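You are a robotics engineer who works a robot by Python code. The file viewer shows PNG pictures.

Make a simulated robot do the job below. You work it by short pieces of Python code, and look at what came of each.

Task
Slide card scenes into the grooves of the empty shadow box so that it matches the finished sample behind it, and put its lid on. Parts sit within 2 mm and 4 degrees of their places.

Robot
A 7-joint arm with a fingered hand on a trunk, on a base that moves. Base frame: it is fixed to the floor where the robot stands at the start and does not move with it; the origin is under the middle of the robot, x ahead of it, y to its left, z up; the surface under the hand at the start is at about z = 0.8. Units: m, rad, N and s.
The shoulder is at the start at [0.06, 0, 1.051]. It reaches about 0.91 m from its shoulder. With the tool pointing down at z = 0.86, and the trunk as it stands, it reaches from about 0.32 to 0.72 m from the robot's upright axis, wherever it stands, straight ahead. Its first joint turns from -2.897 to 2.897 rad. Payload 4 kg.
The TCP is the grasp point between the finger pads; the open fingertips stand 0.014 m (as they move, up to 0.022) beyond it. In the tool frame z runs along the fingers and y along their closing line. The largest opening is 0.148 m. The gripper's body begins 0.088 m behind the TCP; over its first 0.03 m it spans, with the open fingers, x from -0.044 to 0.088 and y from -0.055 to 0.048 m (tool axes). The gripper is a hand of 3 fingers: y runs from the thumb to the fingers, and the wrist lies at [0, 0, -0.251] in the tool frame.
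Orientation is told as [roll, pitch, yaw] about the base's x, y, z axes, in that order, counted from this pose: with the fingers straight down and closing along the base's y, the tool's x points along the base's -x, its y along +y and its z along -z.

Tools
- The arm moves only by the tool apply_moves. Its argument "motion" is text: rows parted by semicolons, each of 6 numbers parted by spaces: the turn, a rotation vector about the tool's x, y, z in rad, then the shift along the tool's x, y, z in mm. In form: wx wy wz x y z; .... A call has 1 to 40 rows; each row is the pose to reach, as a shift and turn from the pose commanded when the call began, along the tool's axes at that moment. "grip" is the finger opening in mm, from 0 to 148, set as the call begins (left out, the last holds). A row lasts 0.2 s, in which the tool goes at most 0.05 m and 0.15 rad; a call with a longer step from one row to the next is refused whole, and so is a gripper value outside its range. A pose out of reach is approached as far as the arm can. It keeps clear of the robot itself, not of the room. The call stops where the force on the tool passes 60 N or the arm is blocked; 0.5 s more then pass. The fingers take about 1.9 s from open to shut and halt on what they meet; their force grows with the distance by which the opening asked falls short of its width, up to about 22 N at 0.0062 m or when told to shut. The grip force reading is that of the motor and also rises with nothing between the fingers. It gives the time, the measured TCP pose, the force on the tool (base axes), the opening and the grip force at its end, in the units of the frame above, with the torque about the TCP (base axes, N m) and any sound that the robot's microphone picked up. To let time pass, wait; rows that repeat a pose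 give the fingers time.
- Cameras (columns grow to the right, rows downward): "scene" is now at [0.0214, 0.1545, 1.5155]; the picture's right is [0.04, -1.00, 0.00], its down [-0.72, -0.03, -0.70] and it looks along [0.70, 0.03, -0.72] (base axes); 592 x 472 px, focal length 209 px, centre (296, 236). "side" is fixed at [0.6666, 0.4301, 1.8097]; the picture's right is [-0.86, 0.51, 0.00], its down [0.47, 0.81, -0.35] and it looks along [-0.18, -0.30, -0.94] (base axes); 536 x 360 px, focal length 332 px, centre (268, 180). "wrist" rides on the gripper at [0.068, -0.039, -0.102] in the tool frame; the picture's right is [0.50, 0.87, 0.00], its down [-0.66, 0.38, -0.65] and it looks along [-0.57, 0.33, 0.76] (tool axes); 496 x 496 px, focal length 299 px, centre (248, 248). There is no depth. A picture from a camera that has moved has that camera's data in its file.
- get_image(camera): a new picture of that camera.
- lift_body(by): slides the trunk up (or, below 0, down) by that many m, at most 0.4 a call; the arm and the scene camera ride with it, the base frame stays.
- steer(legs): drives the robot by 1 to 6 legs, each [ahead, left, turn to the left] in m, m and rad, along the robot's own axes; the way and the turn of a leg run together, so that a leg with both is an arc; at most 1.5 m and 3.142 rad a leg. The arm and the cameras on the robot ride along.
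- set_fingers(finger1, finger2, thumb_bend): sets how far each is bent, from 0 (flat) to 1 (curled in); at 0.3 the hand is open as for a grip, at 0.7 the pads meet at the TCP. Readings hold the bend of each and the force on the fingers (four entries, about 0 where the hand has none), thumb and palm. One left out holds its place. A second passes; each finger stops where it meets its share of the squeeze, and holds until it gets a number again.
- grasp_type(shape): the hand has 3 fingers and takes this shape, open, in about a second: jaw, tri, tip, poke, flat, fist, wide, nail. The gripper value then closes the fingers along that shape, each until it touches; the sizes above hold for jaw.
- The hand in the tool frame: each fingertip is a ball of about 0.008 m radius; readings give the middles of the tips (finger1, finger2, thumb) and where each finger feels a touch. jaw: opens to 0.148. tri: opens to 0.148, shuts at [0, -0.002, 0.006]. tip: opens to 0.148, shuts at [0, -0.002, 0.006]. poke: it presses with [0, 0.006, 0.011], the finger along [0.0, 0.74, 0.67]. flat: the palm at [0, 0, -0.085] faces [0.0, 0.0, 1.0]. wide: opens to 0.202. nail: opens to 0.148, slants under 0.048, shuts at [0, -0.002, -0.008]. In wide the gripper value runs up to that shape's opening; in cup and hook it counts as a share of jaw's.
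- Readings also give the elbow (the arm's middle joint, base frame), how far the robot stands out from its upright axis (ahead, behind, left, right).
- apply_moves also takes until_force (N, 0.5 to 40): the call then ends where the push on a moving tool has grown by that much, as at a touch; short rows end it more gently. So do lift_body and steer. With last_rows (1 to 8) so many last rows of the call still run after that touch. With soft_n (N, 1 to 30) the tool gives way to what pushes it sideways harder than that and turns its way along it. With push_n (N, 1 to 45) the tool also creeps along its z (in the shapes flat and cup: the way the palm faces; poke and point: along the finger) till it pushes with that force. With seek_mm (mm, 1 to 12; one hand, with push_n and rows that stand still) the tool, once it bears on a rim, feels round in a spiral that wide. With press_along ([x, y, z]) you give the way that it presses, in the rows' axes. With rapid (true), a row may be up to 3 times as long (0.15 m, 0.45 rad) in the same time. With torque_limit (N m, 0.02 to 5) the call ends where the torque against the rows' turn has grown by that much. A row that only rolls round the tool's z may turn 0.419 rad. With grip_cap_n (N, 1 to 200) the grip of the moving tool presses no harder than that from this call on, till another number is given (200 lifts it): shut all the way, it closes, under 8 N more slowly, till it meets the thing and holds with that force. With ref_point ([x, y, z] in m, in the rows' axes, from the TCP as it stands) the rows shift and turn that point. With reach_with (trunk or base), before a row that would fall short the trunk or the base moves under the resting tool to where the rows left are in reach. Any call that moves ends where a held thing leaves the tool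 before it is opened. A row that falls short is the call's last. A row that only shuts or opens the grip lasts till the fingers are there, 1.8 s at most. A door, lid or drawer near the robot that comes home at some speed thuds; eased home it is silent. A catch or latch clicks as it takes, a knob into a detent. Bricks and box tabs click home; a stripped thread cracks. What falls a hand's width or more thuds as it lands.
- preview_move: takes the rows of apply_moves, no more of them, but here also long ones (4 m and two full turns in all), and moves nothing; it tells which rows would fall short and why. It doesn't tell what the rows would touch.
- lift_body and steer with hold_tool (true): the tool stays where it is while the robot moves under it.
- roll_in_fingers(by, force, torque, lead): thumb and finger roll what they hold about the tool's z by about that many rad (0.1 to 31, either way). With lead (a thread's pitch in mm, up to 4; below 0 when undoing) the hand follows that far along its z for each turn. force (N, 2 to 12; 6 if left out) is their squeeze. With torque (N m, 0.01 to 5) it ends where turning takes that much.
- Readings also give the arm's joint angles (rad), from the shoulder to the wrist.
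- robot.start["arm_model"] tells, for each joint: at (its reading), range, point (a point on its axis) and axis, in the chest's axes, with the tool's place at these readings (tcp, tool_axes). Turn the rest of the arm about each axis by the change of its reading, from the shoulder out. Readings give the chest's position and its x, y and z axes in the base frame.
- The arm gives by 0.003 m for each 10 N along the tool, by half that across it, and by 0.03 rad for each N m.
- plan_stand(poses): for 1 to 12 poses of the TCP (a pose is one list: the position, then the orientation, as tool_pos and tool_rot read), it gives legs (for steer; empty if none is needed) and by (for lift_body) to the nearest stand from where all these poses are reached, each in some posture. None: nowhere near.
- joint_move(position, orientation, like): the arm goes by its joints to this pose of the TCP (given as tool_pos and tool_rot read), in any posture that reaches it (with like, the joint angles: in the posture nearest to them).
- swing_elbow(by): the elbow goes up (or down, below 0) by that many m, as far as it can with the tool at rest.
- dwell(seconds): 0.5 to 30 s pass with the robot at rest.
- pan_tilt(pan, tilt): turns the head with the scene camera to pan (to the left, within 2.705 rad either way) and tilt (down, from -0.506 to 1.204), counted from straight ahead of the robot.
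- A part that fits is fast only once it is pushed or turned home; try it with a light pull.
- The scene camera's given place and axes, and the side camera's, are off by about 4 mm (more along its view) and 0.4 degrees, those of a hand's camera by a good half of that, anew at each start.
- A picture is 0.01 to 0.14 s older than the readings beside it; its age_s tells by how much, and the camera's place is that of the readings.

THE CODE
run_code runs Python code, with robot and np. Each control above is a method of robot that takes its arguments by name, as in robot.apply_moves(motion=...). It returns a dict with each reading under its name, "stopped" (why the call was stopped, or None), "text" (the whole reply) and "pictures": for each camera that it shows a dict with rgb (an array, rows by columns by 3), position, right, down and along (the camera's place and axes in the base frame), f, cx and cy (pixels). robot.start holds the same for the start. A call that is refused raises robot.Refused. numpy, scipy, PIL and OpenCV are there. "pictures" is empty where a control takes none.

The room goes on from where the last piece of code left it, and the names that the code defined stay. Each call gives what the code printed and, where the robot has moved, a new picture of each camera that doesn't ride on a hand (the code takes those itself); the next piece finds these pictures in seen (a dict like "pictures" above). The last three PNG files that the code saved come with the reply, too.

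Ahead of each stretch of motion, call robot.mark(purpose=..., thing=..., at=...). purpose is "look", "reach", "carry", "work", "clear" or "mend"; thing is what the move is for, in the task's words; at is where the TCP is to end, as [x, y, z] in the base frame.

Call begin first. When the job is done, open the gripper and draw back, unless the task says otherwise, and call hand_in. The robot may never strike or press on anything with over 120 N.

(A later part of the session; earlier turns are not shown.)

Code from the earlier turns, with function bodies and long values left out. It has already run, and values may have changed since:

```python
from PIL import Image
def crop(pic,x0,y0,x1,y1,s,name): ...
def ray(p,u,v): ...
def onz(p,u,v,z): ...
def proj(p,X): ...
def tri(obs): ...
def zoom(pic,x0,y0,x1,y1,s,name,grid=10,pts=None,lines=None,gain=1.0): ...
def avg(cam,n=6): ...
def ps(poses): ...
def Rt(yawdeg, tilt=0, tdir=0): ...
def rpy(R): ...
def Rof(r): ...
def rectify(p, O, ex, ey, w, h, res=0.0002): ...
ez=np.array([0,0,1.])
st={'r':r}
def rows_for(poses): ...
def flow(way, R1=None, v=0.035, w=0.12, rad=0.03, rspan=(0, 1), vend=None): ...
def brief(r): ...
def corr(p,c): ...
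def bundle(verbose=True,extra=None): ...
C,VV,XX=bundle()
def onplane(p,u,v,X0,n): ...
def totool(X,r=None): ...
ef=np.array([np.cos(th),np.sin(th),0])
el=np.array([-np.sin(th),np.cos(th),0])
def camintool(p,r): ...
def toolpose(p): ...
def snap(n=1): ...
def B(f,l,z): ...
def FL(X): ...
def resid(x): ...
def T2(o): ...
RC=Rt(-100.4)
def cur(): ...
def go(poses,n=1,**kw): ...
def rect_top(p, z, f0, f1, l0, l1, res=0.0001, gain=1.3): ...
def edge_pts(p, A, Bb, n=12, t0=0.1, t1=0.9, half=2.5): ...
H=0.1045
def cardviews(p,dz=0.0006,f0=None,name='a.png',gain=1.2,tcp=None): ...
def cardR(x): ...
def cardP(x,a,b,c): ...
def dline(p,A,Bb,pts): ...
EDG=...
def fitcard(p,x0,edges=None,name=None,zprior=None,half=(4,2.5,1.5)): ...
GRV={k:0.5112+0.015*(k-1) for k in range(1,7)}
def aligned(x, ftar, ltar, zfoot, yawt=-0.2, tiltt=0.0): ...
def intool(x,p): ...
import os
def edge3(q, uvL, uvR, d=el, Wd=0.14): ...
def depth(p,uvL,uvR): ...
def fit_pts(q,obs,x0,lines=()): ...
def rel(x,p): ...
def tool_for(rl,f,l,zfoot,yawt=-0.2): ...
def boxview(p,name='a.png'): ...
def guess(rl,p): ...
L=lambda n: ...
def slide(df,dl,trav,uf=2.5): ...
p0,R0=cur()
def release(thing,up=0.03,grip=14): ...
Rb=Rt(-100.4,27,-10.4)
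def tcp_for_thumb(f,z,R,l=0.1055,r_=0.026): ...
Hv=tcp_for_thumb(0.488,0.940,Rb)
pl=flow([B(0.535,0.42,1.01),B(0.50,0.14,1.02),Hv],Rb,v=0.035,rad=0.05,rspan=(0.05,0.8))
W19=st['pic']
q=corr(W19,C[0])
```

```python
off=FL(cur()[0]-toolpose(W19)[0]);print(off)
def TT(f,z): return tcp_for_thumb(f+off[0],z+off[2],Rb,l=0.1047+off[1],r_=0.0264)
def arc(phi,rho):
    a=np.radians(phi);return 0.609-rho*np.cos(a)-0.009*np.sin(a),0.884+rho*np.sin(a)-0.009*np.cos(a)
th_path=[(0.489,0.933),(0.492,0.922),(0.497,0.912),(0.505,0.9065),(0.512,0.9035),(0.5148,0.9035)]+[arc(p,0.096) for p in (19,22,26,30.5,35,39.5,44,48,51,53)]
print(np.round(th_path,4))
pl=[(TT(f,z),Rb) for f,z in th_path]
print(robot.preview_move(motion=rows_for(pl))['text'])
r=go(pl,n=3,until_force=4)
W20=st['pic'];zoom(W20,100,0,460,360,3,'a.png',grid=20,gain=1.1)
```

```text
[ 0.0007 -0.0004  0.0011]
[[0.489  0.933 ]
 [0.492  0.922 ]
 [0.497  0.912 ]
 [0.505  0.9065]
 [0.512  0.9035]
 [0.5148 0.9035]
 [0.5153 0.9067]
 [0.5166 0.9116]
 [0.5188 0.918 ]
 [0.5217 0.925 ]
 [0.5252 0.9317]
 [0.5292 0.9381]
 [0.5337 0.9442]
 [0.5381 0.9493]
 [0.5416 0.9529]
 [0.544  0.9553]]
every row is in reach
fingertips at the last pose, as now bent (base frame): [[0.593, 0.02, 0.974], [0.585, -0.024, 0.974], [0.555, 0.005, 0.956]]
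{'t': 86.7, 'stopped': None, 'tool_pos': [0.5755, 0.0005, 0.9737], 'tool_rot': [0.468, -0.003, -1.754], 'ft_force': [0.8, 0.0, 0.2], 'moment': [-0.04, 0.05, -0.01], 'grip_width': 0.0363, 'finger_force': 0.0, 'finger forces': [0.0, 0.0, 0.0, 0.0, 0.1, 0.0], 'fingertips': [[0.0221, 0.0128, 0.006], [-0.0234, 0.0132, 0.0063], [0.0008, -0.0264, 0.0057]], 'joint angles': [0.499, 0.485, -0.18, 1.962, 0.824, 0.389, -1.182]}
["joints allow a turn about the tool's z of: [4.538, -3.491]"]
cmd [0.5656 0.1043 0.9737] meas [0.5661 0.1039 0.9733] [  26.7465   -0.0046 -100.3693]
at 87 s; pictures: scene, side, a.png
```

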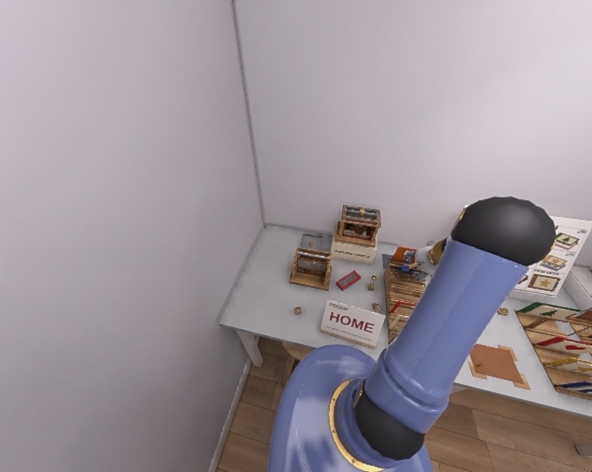

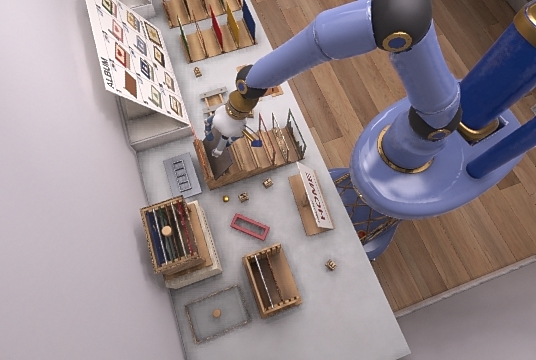

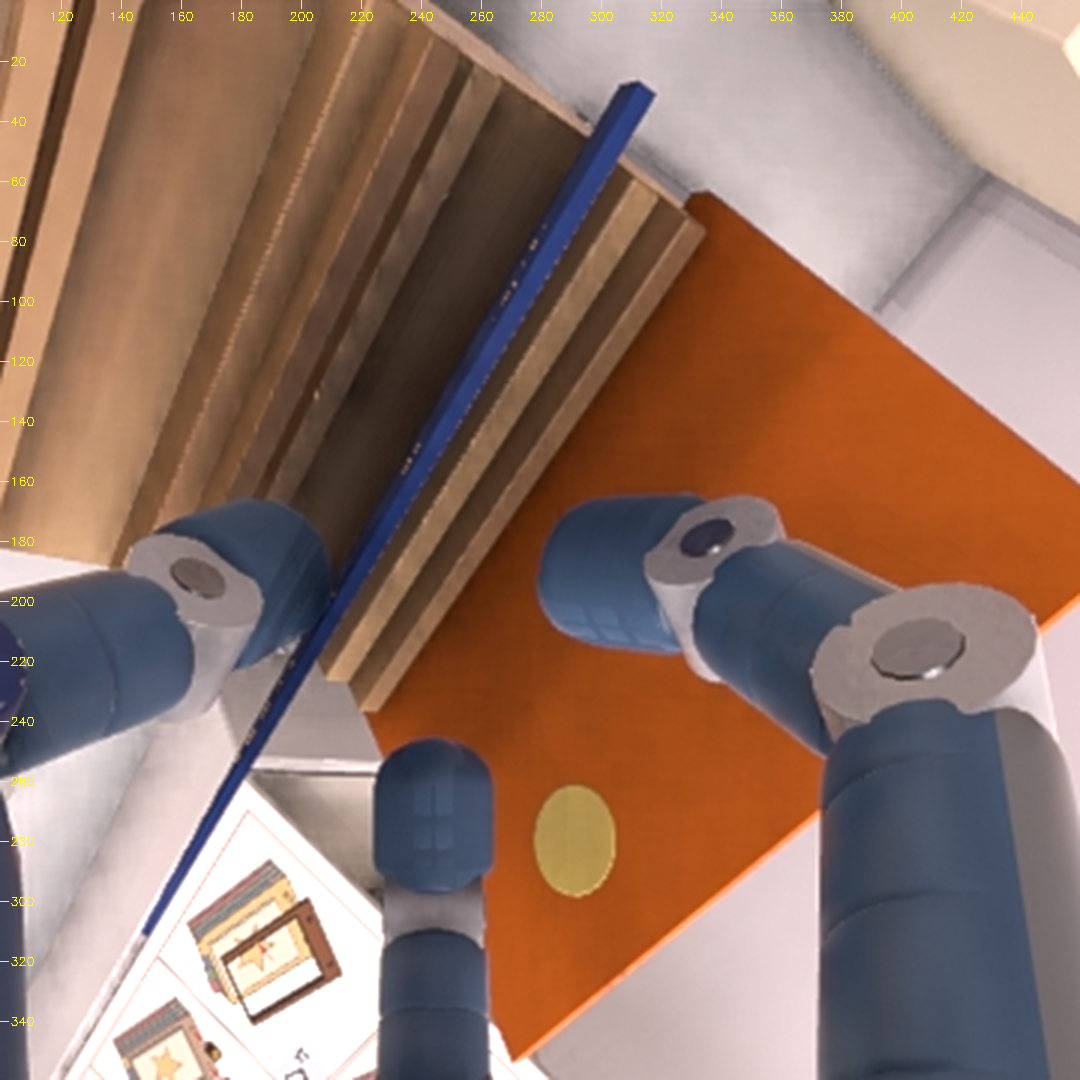

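```python
print(depth(W20,(318,30.7),(149.5,312.5)))
def pinch(cap=4,extra=3):
    r=robot.apply_moves(motion="0 0 0 0 0 0",grip=0,grip_cap_n=cap);st['r']=r;brief(r)
    ff=r['finger forces']
    if min(ff[0],ff[1],ff[4])<2.5:
        r=robot.dwell(seconds=0.5);st['r']=r;brief(r)
    st['pic']=snap(3);return r
r=pinch()
W21=st['pic'];zoom(W21,100,0,460,360,3,'a.png',grid=20,gain=1.1)
def cornerview(p,name='c.png'):
    zoom(p,290,15,380,85,7,'t1.png',gain=1.3);zoom(p,150,280,220,350,7,'t2.png',gain=1.1)
    Image.fromarray(np.hstack([L('t1.png'),L('t2.png')])).save(name);os.remove('t1.png');os.remove('t2.png')
cornerview(W21)
```

```text
[  0.1063 -17.9796  -4.5045]
{'t': 88.4, 'stopped': None, 'tool_pos': [0.5754, 0.0003, 0.9734], 'tool_rot': [0.468, -0.001, -1.754], 'ft_force': [0.0, -0.4, -0.2], 'moment': [0.02, -0.01, -0.02], 'grip_width': 0.0013, 'finger_force': 4.2, 'finger forces': [3.2, 1.9, 0.0, 0.1, 4.2, 0.0], 'fingertips': [[0.0057, 0.0053, 0.0065], [-0.009, 0.0043, 0.0048], [-0.0002, -0.0091, 0.0053]], 'joint angles': [0.501, 0.485, -0.178, 1.962, 0.826, 0.389, -1.183]}
['mean force: [0.04, 0.14, 0.02]', 'touch: [[0.0051, -0.0007, 0.0066], [-0.0073, -0.0008, 0.0065], [-0.0002, -0.0031, 0.0064]]', "joints allow a turn about the tool's z of: [4.538, -3.491]"]
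{'t': 89.0, 'stopped': None, 'tool_pos': [0.5754, 0.0003, 0.9734], 'tool_rot': [0.468, -0.003, -1.754], 'ft_force': [0.7, 0.0, -0.5], 'moment': [-0.02, 0.01, 0.02], 'grip_width': 0.0005, 'finger_force': 4.4, 'finger forces': [4.0, 2.6, 0.0, 0.0, 5.3, 0.1], 'fingertips': [[0.0057, 0.0053, 0.0065], [-0.0082, 0.006, 0.0059], [-0.0002, -0.0091, 0.0053]], 'joint angles': [0.501, 0.485, -0.178, 1.962, 0.826, 0.389, -1.183]}
['mean force: [-0.37, -0.28, 0.44]', 'touch: [[0.004, -0.0001, 0.0058], [-0.0059, 0.0014, 0.006], [-0.0001, -0.0029, 0.006]]']
at 89 s; pictures: scene, side, a.png, c.png
```

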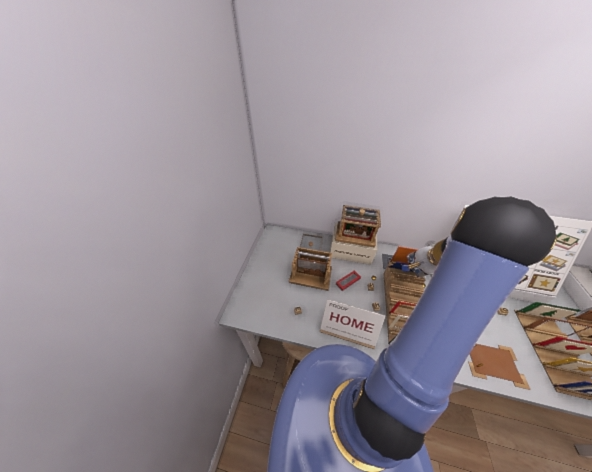

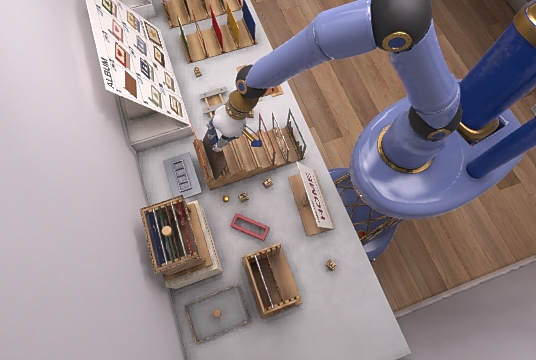

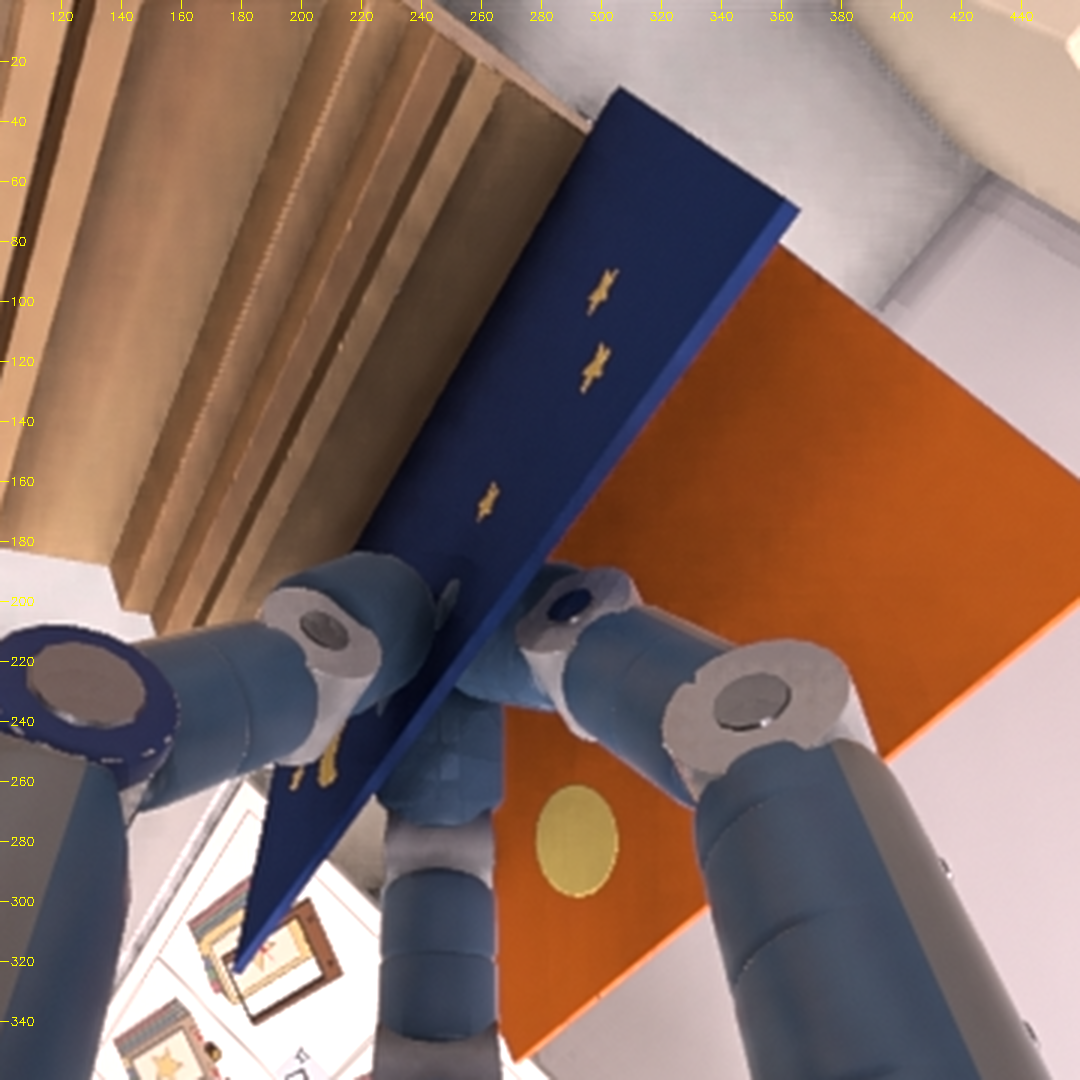

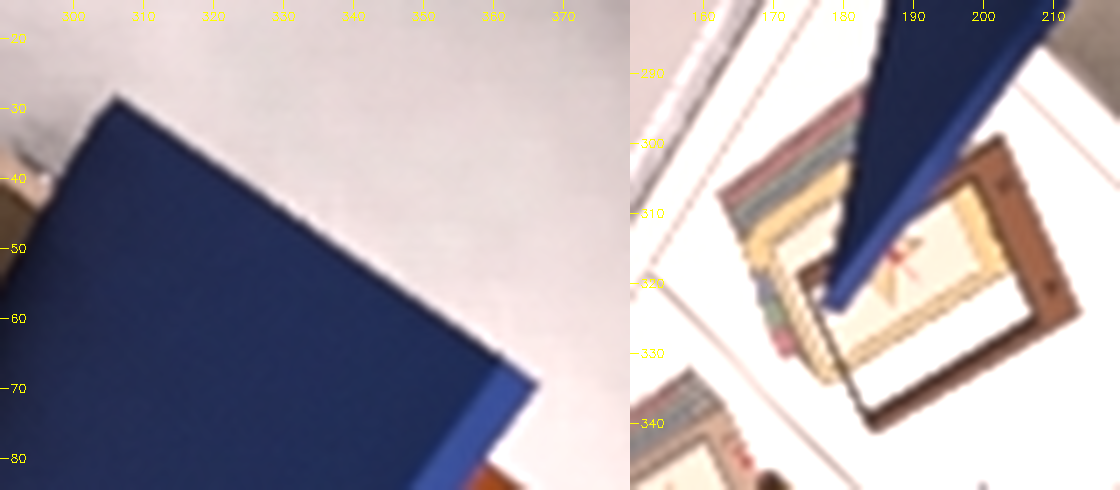

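```python
print(depth(W21,(366.7,69.3),(179.3,324.5)))
p0,R0=cur()
robot.mark(purpose="carry",thing="blue card scene",at=B(0.588,0.4915,0.937).tolist())
pl=flow([p0-0.012*R0[:,2],B(0.56,0.1043,1.025)],RC,v=0.006,w=0.06,rad=0.01,rspan=(0.2,1))
print(len(pl))
r=go(pl,n=3)
W22=st['pic']
t=FL(toolpose(W22)[0])
x22=fitcard(W22,[t[0]-0.0015,t[1],t[2]+0.005,0,0,0],edges=EDG,name='a.png',zprior=0.001,half=(4,2.5,1.5))
```

```text
[-0.0092 -0.9659 -6.0593]
12
{'t': 91.7, 'stopped': None, 'tool_pos': [0.5699, 0.0016, 1.0259], 'tool_rot': [-0.001, 0.0, -1.752], 'ft_force': [0.1, 0.0, 0.1], 'moment': [0.0, 0.0, 0.0], 'grip_width': 0.0005, 'finger_force': 4.0, 'finger forces': [4.1, 3.0, 0.0, 0.1, 6.0, 0.0], 'fingertips': [[0.0057, 0.0053, 0.0065], [-0.0074, 0.0051, 0.005], [-0.0004, -0.0088, 0.0073]], 'joint angles': [0.222, 0.648, -0.501, 1.463, 0.326, 1.115, -0.6]}
['touch: [[0.0054, -0.0001, 0.0058], [-0.0069, -0.0001, 0.0054], [0.0, -0.0034, 0.0055]]', "joints allow a turn about the tool's z of: [4.014, -3.316]"]
cmd [0.56   0.1043 1.025 ] meas [0.5599 0.1042 1.0263] [  -0.0743   -0.0666 -100.4325]
card top [0.5572 0.1043 1.0317] yaw,tilt,roll [ 1.1532 -1.563  -0.5392] sd [0.0932 0.0507 0.2917 0.0429 0.0572 0.0599] {'topbackL': 0.55, 'topbackR': 0.5, 'left': 0.03, 'right': 0.04, 'bottom': 0.31}
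 foot L [0.5586 0.1733 0.9266] foot R [0.5614 0.0334 0.9279]
at 92 s; pictures: scene, side, a.png
```

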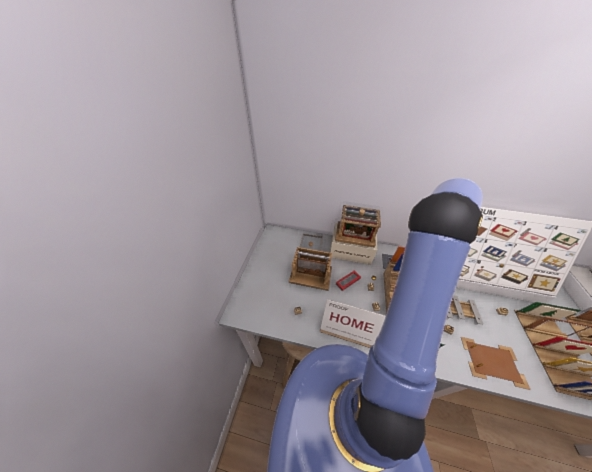

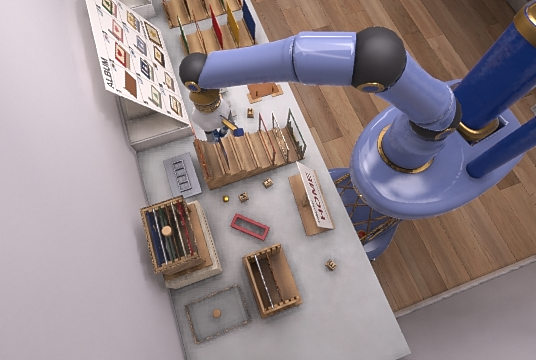

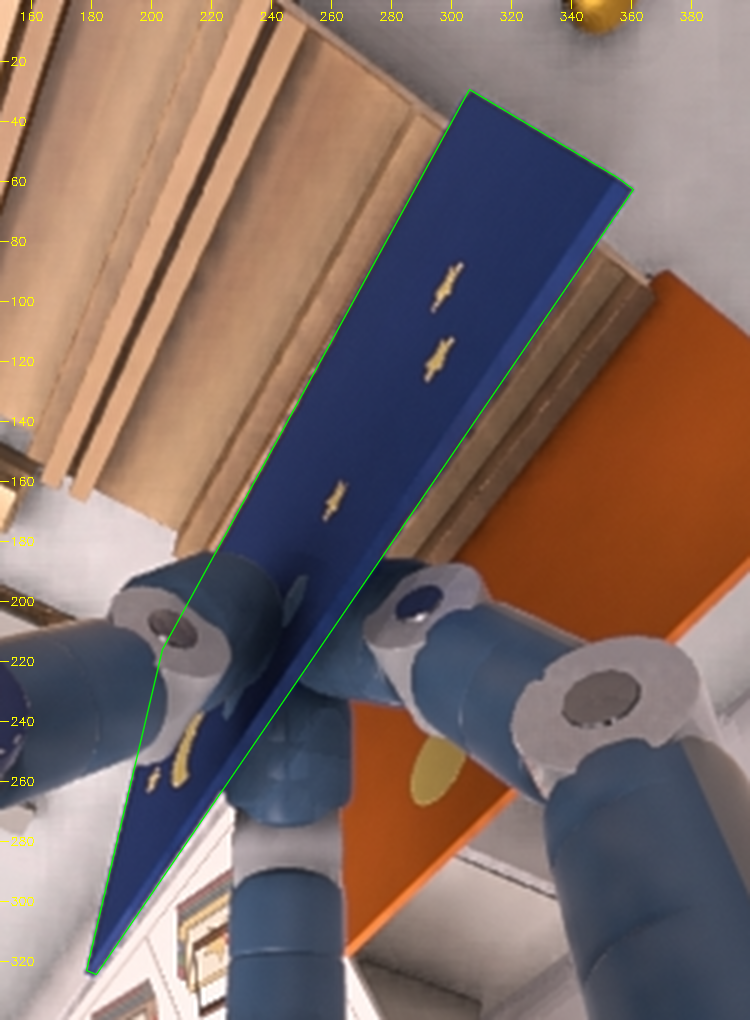

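```python
rl=rel(x22,W22);print(rl[0]*1000)
pT,RT=tool_for(rl,GRV[6]-0.0012,0.4898,0.940);print(FL(pT),np.degrees(rpy(RT)))
p0,R0=cur()
pl=flow([B(0.565,0.25,1.05),pT],RT,v=0.024,rad=0.08,rspan=(0.1,0.9))
print(len(pl))
r=go(pl,n=4)
W23=st['pic'];boxview(W23)
x23=fitcard(W23,guess(rl,W23),edges=EDG,name='b.png',zprior=0.0005,half=(3,2,1.5))
```

```text
[ 0.3459 -2.3694 -5.0867]
[0.5872 0.4894 1.0393] [  -1.6481    0.4402 -101.7835]
19
{'t': 96.0, 'stopped': None, 'tool_pos': [0.6655, 0.3784, 1.0382], 'tool_rot': [-0.029, 0.01, -1.778], 'ft_force': [0.0, -0.5, -0.6], 'moment': [-0.02, 0.0, -0.01], 'grip_width': 0.0004, 'finger_force': 4.3, 'finger forces': [4.1, 3.0, 0.1, 0.0, 5.9, 0.1], 'fingertips': [[0.0059, 0.0046, 0.0063], [-0.0074, 0.0051, 0.005], [-0.0004, -0.0088, 0.0073]], 'joint angles': [-0.44, 0.721, -0.447, 1.274, 0.325, 1.237, 0.185]}
['touch: [[0.0042, -0.0014, 0.0065], [-0.0068, 0.0003, 0.006], [0.0002, -0.0021, 0.006]]', "joints allow a turn about the tool's z of: [3.142, -3.84]"]
cmd [0.5872 0.4894 1.0393] meas [0.586  0.4915 1.0384] [  -1.5214    0.7295 -101.8663]
card top [0.5833 0.4908 1.0438] yaw,tilt,roll [-0.471  -0.3987  0.7951] sd [0.0803 0.0506 0.2753 0.0399 0.0435 0.0599] {'topbackL': 0.08, 'topbackR': 0.3, 'left': 0.05, 'right': 0.06, 'bottom': 0.05}
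 foot L [0.5846 0.5623 0.9403] foot R [0.5835 0.4223 0.9384]
at 96 s; pictures: scene, side, a.png, b.png
```

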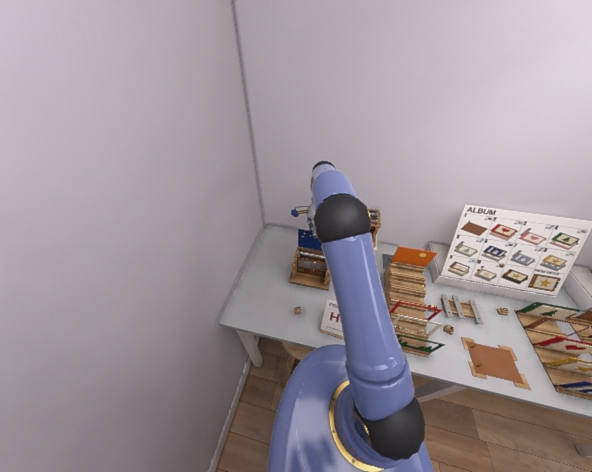

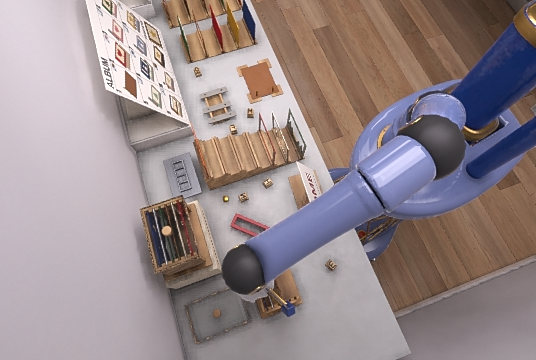

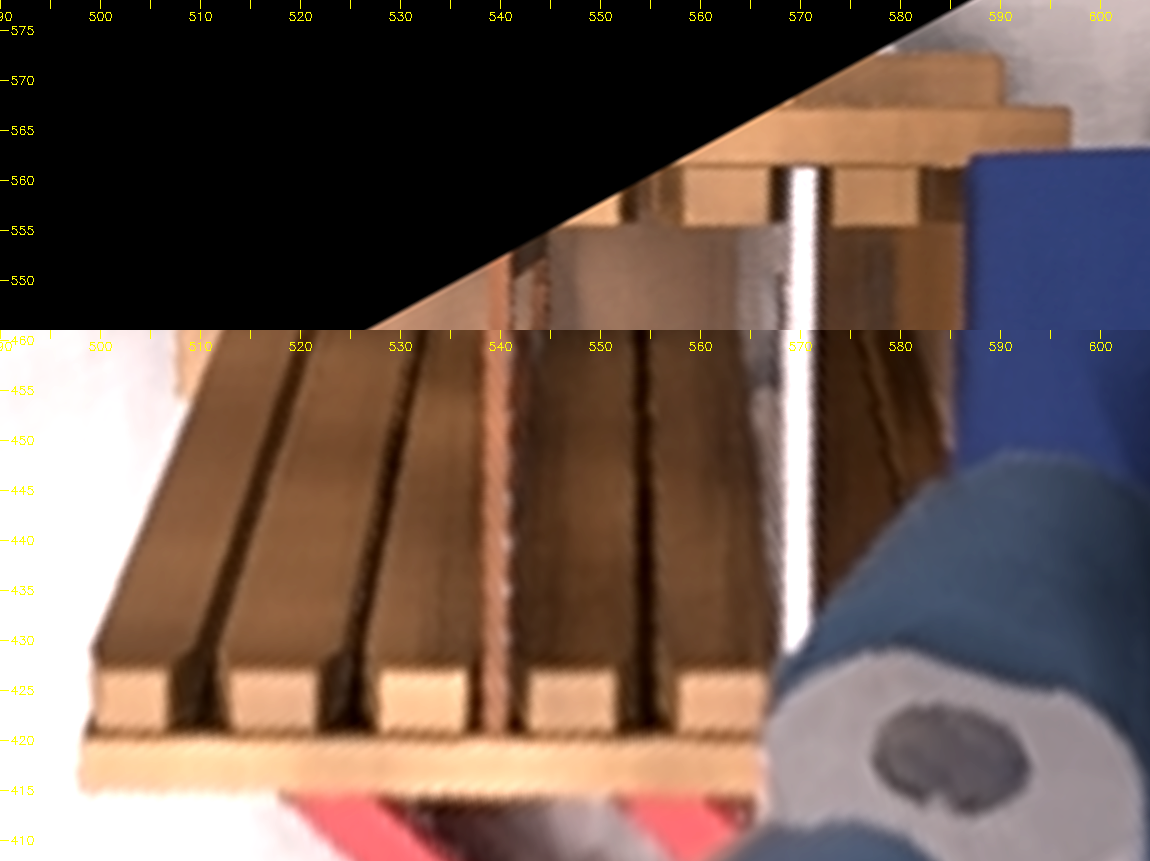

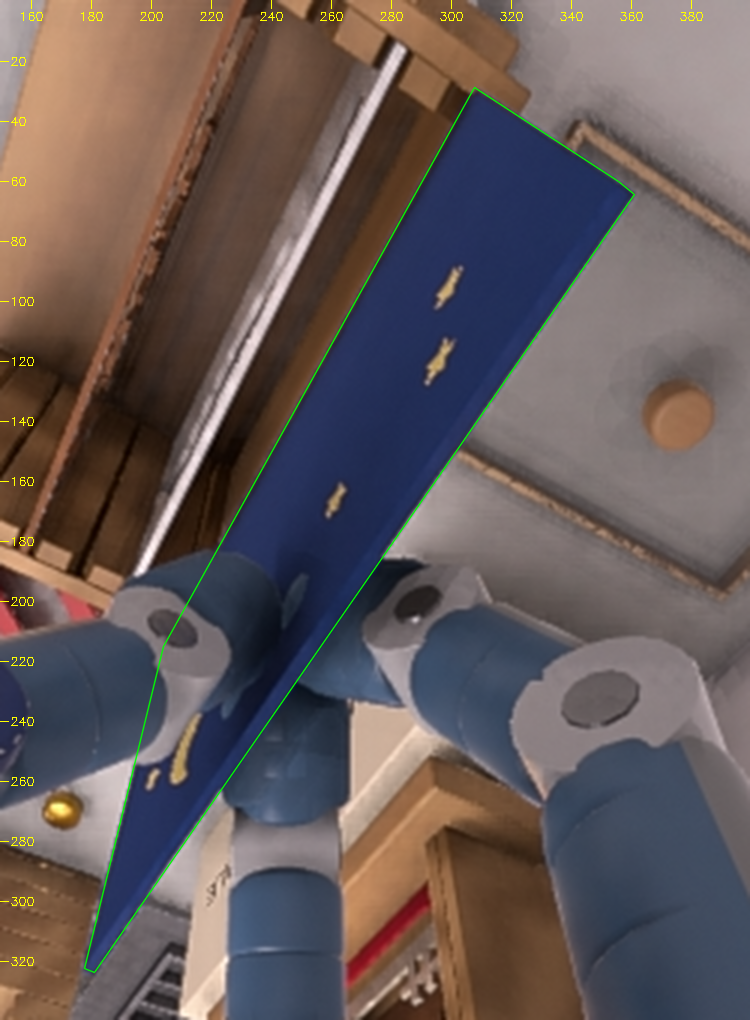

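```python
pT,RT=aligned(x23,0.5848,0.4909,0.9262,yawt=-0.25)
print(FL(pT),np.degrees(rpy(RT)))
r=go(flow([pT],RT,v=0.007),n=3)
W24=st['pic'];boxview(W24)
rl=rel(x23,W23)
def showguess(rl,p):
    g=guess(rl,p);print('rigid',g[:3],np.degrees(g[3:]),FL(cardP(g,0,.07,-H)),FL(cardP(g,0,-.07,-H)));return g
x24=fitcard(W24,showguess(rl,W24),edges=EDG,zprior=0.0005,half=(2,1.5))
```

```text
[0.5887 0.4895 1.0262] [  -2.0341   -0.3612 -101.5656]
{'t': 96.8, 'stopped': None, 'tool_pos': [0.6669, 0.3772, 1.0242], 'tool_rot': [-0.038, -0.007, -1.774], 'ft_force': [-1.0, -0.5, 0.3], 'moment': [0.01, 0.0, 0.0], 'grip_width': 0.0004, 'finger_force': 4.2, 'finger forces': [4.1, 3.0, 0.1, 0.0, 5.9, 0.0], 'fingertips': [[0.0059, 0.0046, 0.0063], [-0.0074, 0.0051, 0.005], [-0.0004, -0.0088, 0.0073]], 'joint angles': [-0.436, 0.752, -0.443, 1.262, 0.319, 1.236, 0.185]}
['touch: [[0.0054, -0.0008, 0.0061], [-0.0073, 0.0003, 0.0065], [0.0, -0.0028, 0.0062]]', "joints allow a turn about the tool's z of: [3.142, -3.84]"]
cmd [0.5887 0.4895 1.0262] meas [0.5877 0.4908 1.0243] [  -2.2204   -0.282  -101.6064]
rigid [0.5852 0.4903 1.0298] [-0.2076  0.3178 -0.2041] [0.5849 0.5599 0.9251] [0.5844 0.4199 0.9256]
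card top [0.5852 0.4903 1.0301] yaw,tilt,roll [-0.1915  0.2923 -0.1584] sd [0.087  0.0498 0.3436 0.0505 0.0467 0.063 ] {'topbackL': 0.1, 'topbackR': 0.5, 'left': 0.16, 'right': 0.45, 'bottom': 0.5}
 foot L [0.5849 0.56   0.9254] foot R [0.5844 0.42   0.9258]
at 97 s; pictures: scene, side, a.png
```

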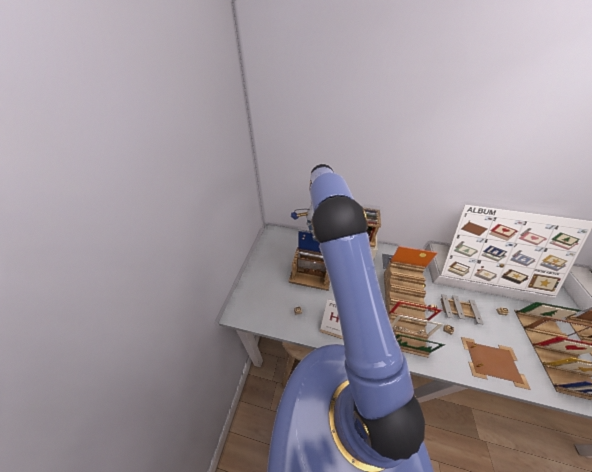

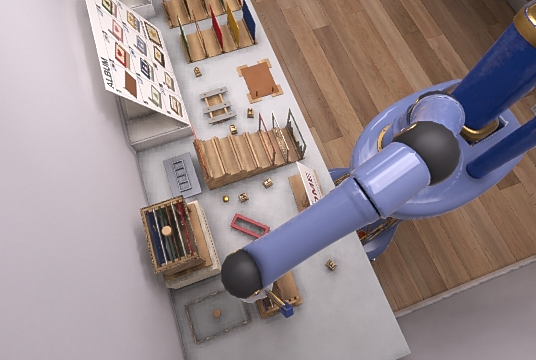

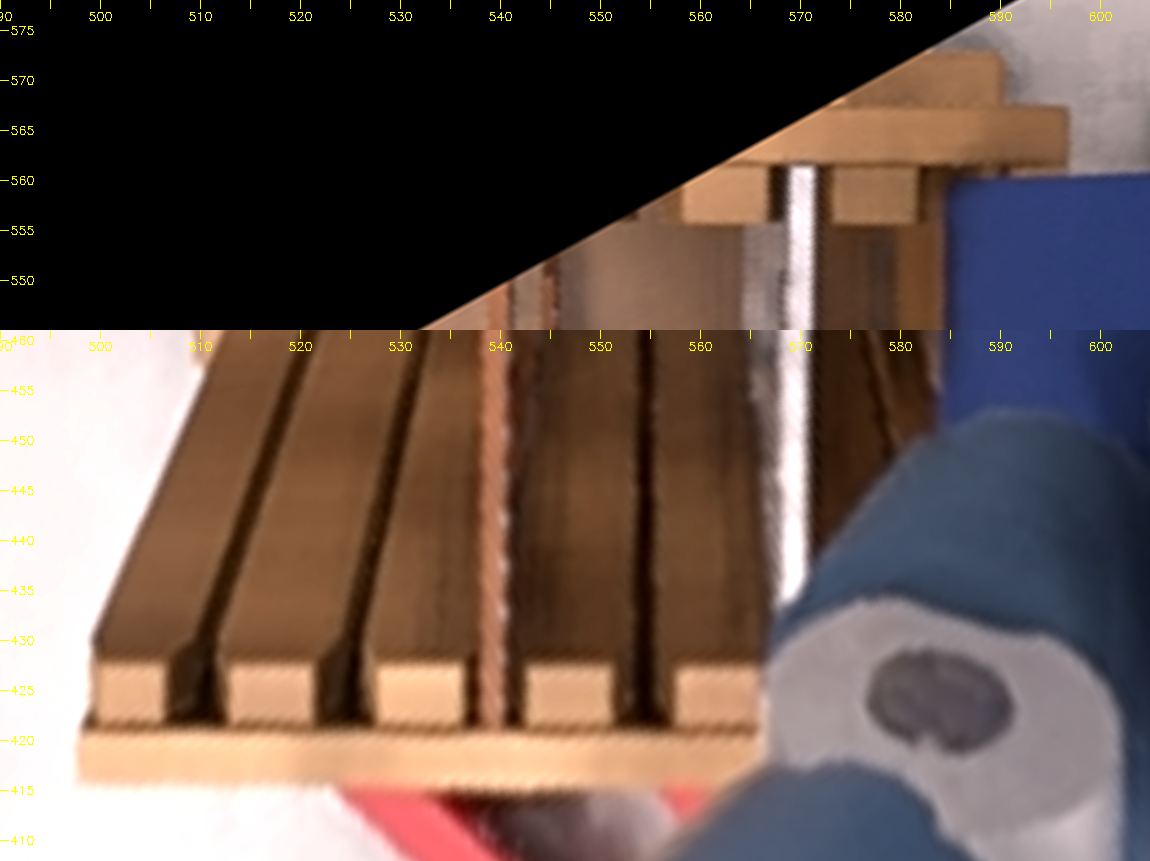

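```python
p0,R0=cur()
robot.mark(purpose="work",thing="blue card scene",at=(p0-0.0865*ez).tolist())
def slide(df,dl,trav,uf=2.5):
    p0,R0=cur();p1=p0+df*ef+dl*el;n=int(np.ceil((trav-0.002)/0.005))
    pl=[(p1-0.0005*ez,R0),(p1-0.002*ez,R0)]+[(p1-(0.002+(trav-0.002)*k/n)*ez,R0) for k in range(1,n+1)]
    return go(pl,until_force=uf,n=3)
r=slide(-0.0002,0.0008,0.0865)
zoom(st['pic'],0,0,496,400,2,'a.png',grid=20)
```

```text
{'t': 99.9, 'stopped': "stopped in row 13: the force on the tool changed by as much as was asked; the commanded pose now lies on the row's line, as far along as the tool got", 'tool_pos': [0.6688, 0.3768, 0.9759], 'tool_rot': [-0.038, -0.007, -1.774], 'ft_force': [-1.1, 0.1, -1.3], 'moment': [0.0, -0.01, -0.03], 'grip_width': 0.0003, 'finger_force': 3.7, 'finger forces': [3.6, 2.5, 0.0, 0.1, 6.4, 0.1], 'fingertips': [[0.0059, 0.0046, 0.0063], [-0.0074, 0.0051, 0.005], [-0.0004, -0.0088, 0.0073]], 'joint angles': [-0.426, 0.81, -0.417, 1.311, 0.337, 1.129, 0.171]}
['touch: [[0.0049, -0.0009, 0.0059], [-0.0069, -0.0001, 0.0065], [-0.0005, -0.0033, 0.0072]]', "joints allow a turn about the tool's z of: [3.142, -3.84]", "stopped in row 13: the force on the tool changed by as much as was asked; the commanded pose now lies on the row's line, as far along as the tool got"]
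cmd [0.5892 0.4907 0.9766] meas [0.5892 0.4907 0.9766] [  -2.1499   -0.3774 -101.6164]
at 100 s; pictures: scene, side, a.png
```

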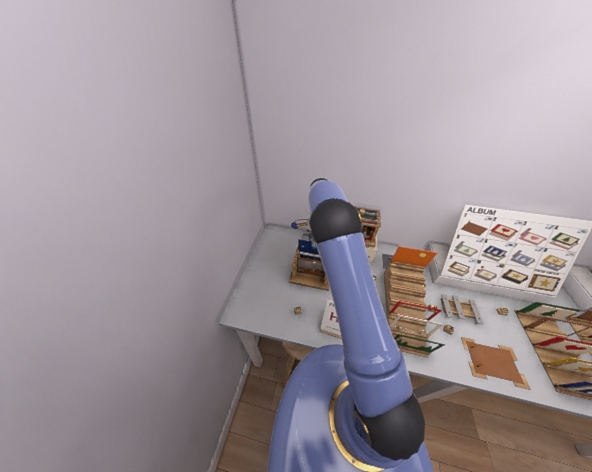

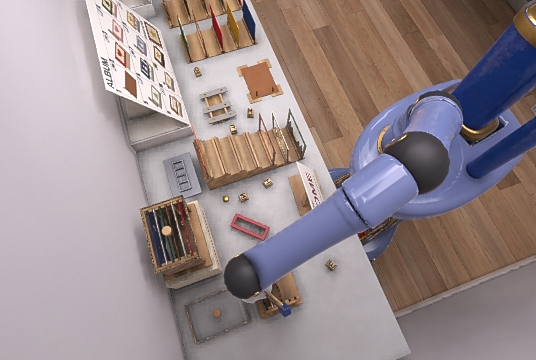

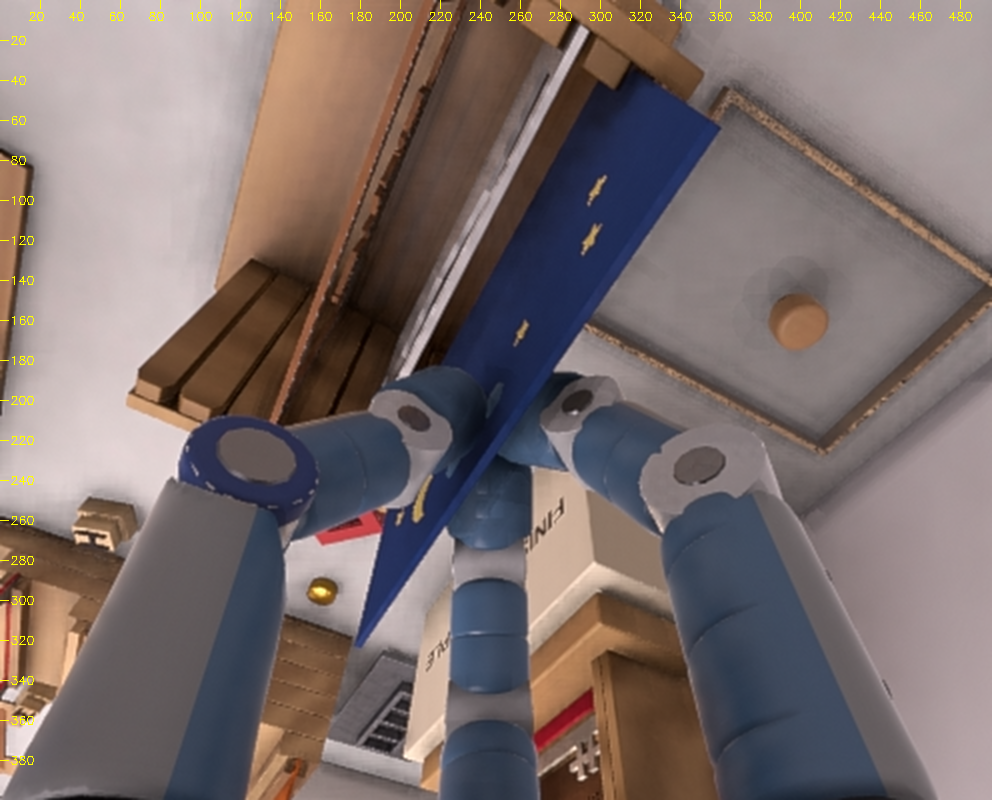

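```python
W25=st['pic'];boxview(W25);g=showguess(rl,W25)
x25=fitcard(W25,g,edges={k:v for k,v in EDG.items() if k!='bottom'}|{'left':((-.001,.07,0),(-.001,.07,-H),0.05,0.45),'bottom':((-.001,.07,-H),(-.001,-.07,-H),0.15,0.7)},zprior=0.0005,half=(2,1.5))
```

```text
rigid [0.5862 0.4902 0.9826] [-0.2177  0.249  -0.3007] [0.586  0.5596 0.8777] [0.5855 0.4197 0.8784]
card top [0.586  0.4902 0.9823] yaw,tilt,roll [-0.1989  0.8818  0.0252] sd [0.097  0.0575 0.3125 0.0573 0.0513 0.1549] {'topbackL': 0.04, 'topbackR': 0.03, 'left': 0.57, 'right': 0.02, 'bottom': 0.18}
 foot L [0.5846 0.5602 0.8778] foot R [0.5841 0.4202 0.8777]
at 100 s; pictures: a.png
```

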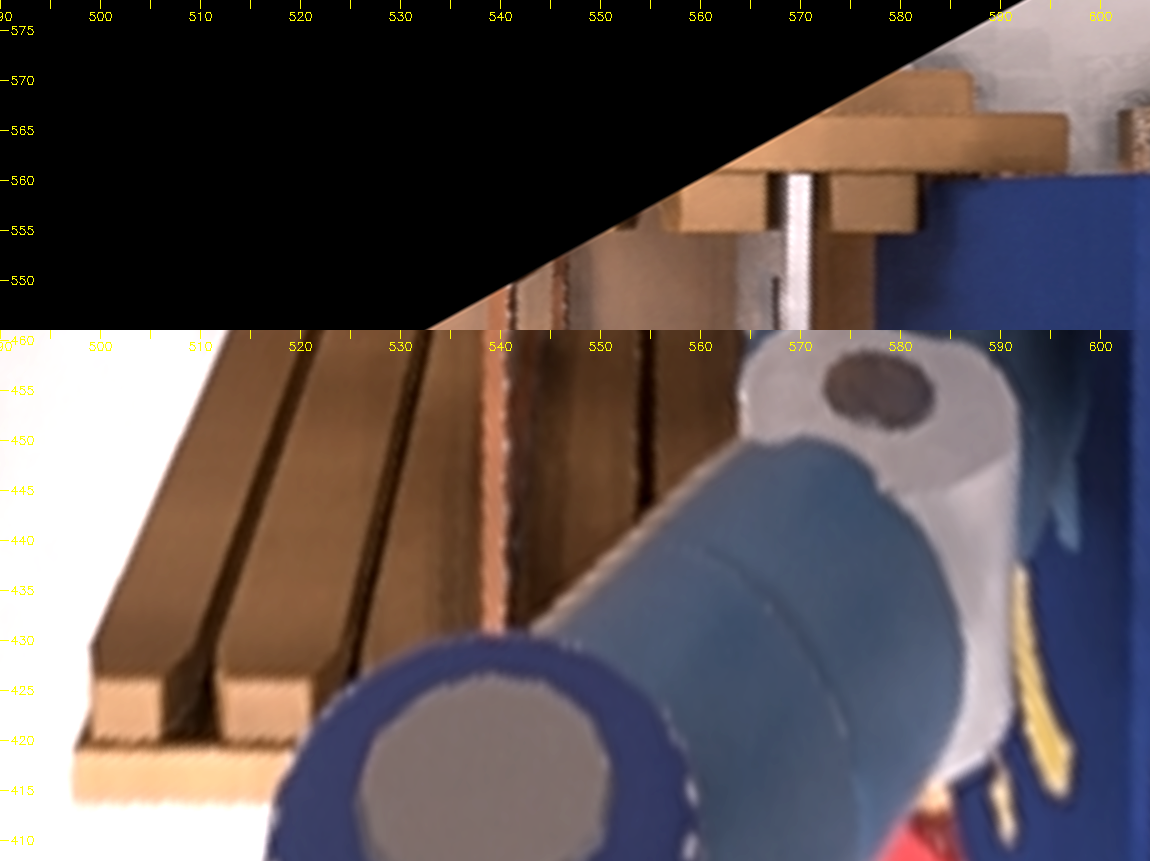

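```python
r=slide(-0.0015,0.0,0.0385,uf=3)
zoom(st['pic'],0,0,496,400,2,'a.png',grid=20)
```

```text
{'t': 102.7, 'stopped': "stopped in row 10: the force on the tool changed by as much as was asked; the commanded pose now lies on the row's line, as far along as the tool got", 'tool_pos': [0.6669, 0.3751, 0.9413], 'tool_rot': [-0.035, -0.009, -1.775], 'ft_force': [2.3, -0.1, 0.8], 'moment': [0.0, -0.02, 0.02], 'grip_width': 0.0003, 'finger_force': 4.0, 'finger forces': [5.4, 3.6, 0.0, 0.0, 5.1, 0.0], 'fingertips': [[0.0059, 0.0046, 0.0063], [-0.0077, 0.0052, 0.0063], [-0.0004, -0.0088, 0.0073]], 'joint angles': [-0.421, 0.85, -0.398, 1.351, 0.349, 1.047, 0.161]}
['touch: [[0.0051, 0.0017, 0.0083], [-0.0072, -0.0005, 0.0055], [0.0006, -0.0031, 0.0067]]', "joints allow a turn about the tool's z of: [3.142, -3.84]", "stopped in row 10: the force on the tool changed by as much as was asked; the commanded pose now lies on the row's line, as far along as the tool got"]
cmd [0.5875 0.4898 0.9417] meas [0.5875 0.4898 0.9417] [  -2.1343   -0.3374 -101.6551]
at 103 s; pictures: scene, side, a.png
```

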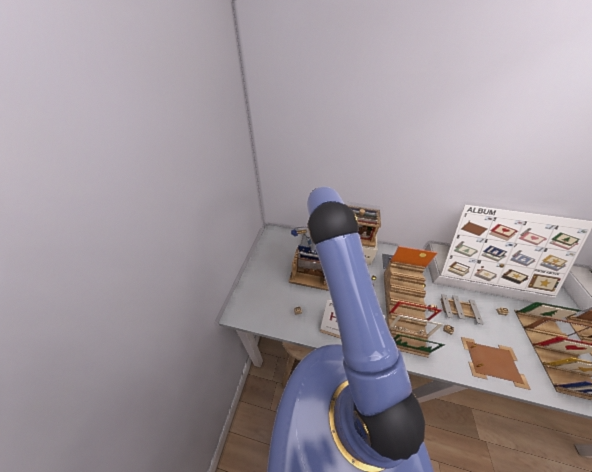

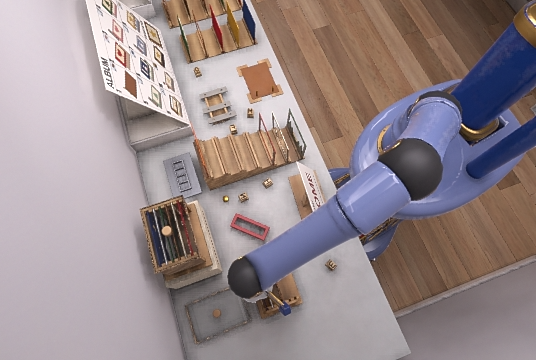

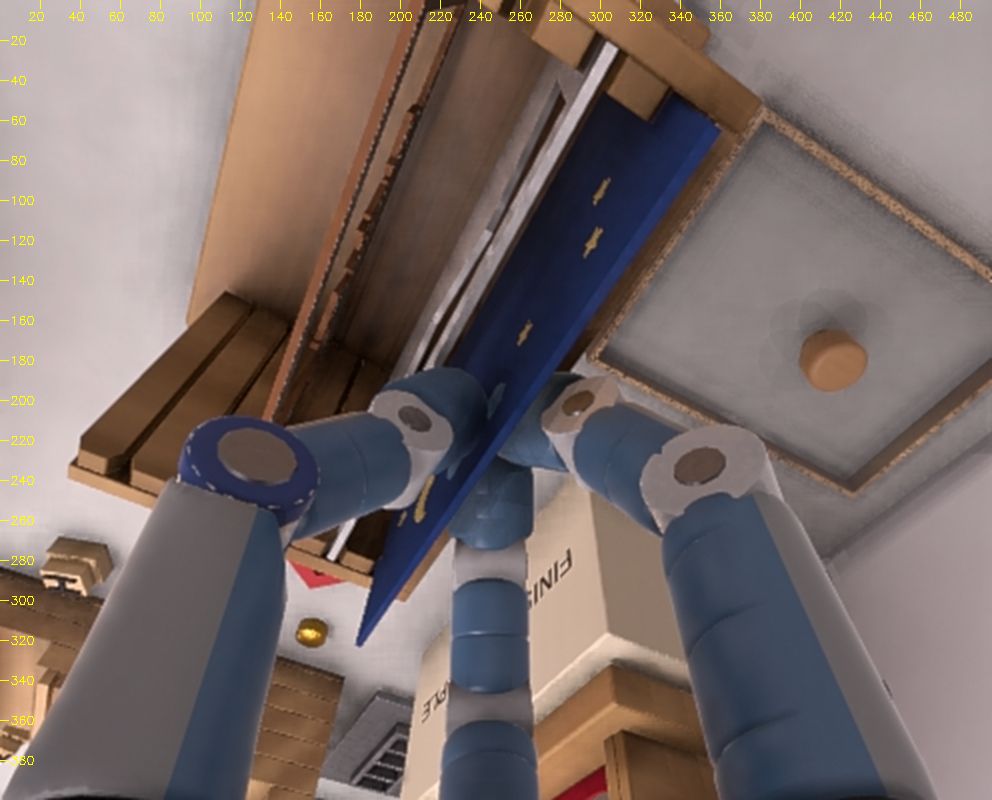

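```python
r=release("blue card scene");boxview(st['pic'],'b.png')
zoom(st['pic'],0,0,496,400,2,'a.png',grid=20)
G=B(0.3238,0.1008,0.9082)
pl=flow([B(0.53,0.42,1.0),B(0.3245,0.13,1.0),B(0.3238,0.1008,0.94),G],RC,v=0.04,rad=0.05,rspan=(0.05,0.6))
print(len(pl),robot.preview_move(motion=rows_for(pl))['text']);print(np.round([FL(p) for p,R in pl[-7:]],4))
```

```text
{'t': 104.9, 'stopped': None, 'tool_pos': [0.6652, 0.378, 0.9702], 'tool_rot': [-0.037, -0.006, -1.773], 'ft_force': [0.0, 0.7, 0.7], 'moment': [0.0, 0.05, -0.03], 'grip_width': 0.0149, 'finger_force': 0.0, 'finger forces': [0.0, 0.1, 0.0, 0.0, 0.1, 0.1], 'fingertips': [[0.0132, 0.0063, 0.0063], [-0.0127, 0.0082, 0.0064], [-0.0004, -0.0154, 0.0058]], 'joint angles': [-0.426, 0.806, -0.407, 1.33, 0.332, 1.108, 0.176]}
["joints allow a turn about the tool's z of: [3.142, -3.84]"]
cmd [0.5875 0.4898 0.9717] meas [0.5868 0.4919 0.9708] [  -2.1314   -0.3148 -101.7282]
16 every row is in reach
fingertips at the last pose, as now bent (base frame): [[0.346, 0.053, 0.903], [0.342, 0.027, 0.903], [0.322, 0.044, 0.903]]
[[0.3845 0.2147 1.    ]
 [0.3623 0.1833 1.    ]
 [0.3406 0.1518 0.998 ]
 [0.3254 0.1222 0.9806]
 [0.3239 0.106  0.9461]
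 [0.3238 0.1012 0.921 ]
 [0.3238 0.1008 0.9082]]
at 105 s; pictures: scene, side, b.png, a.png
```

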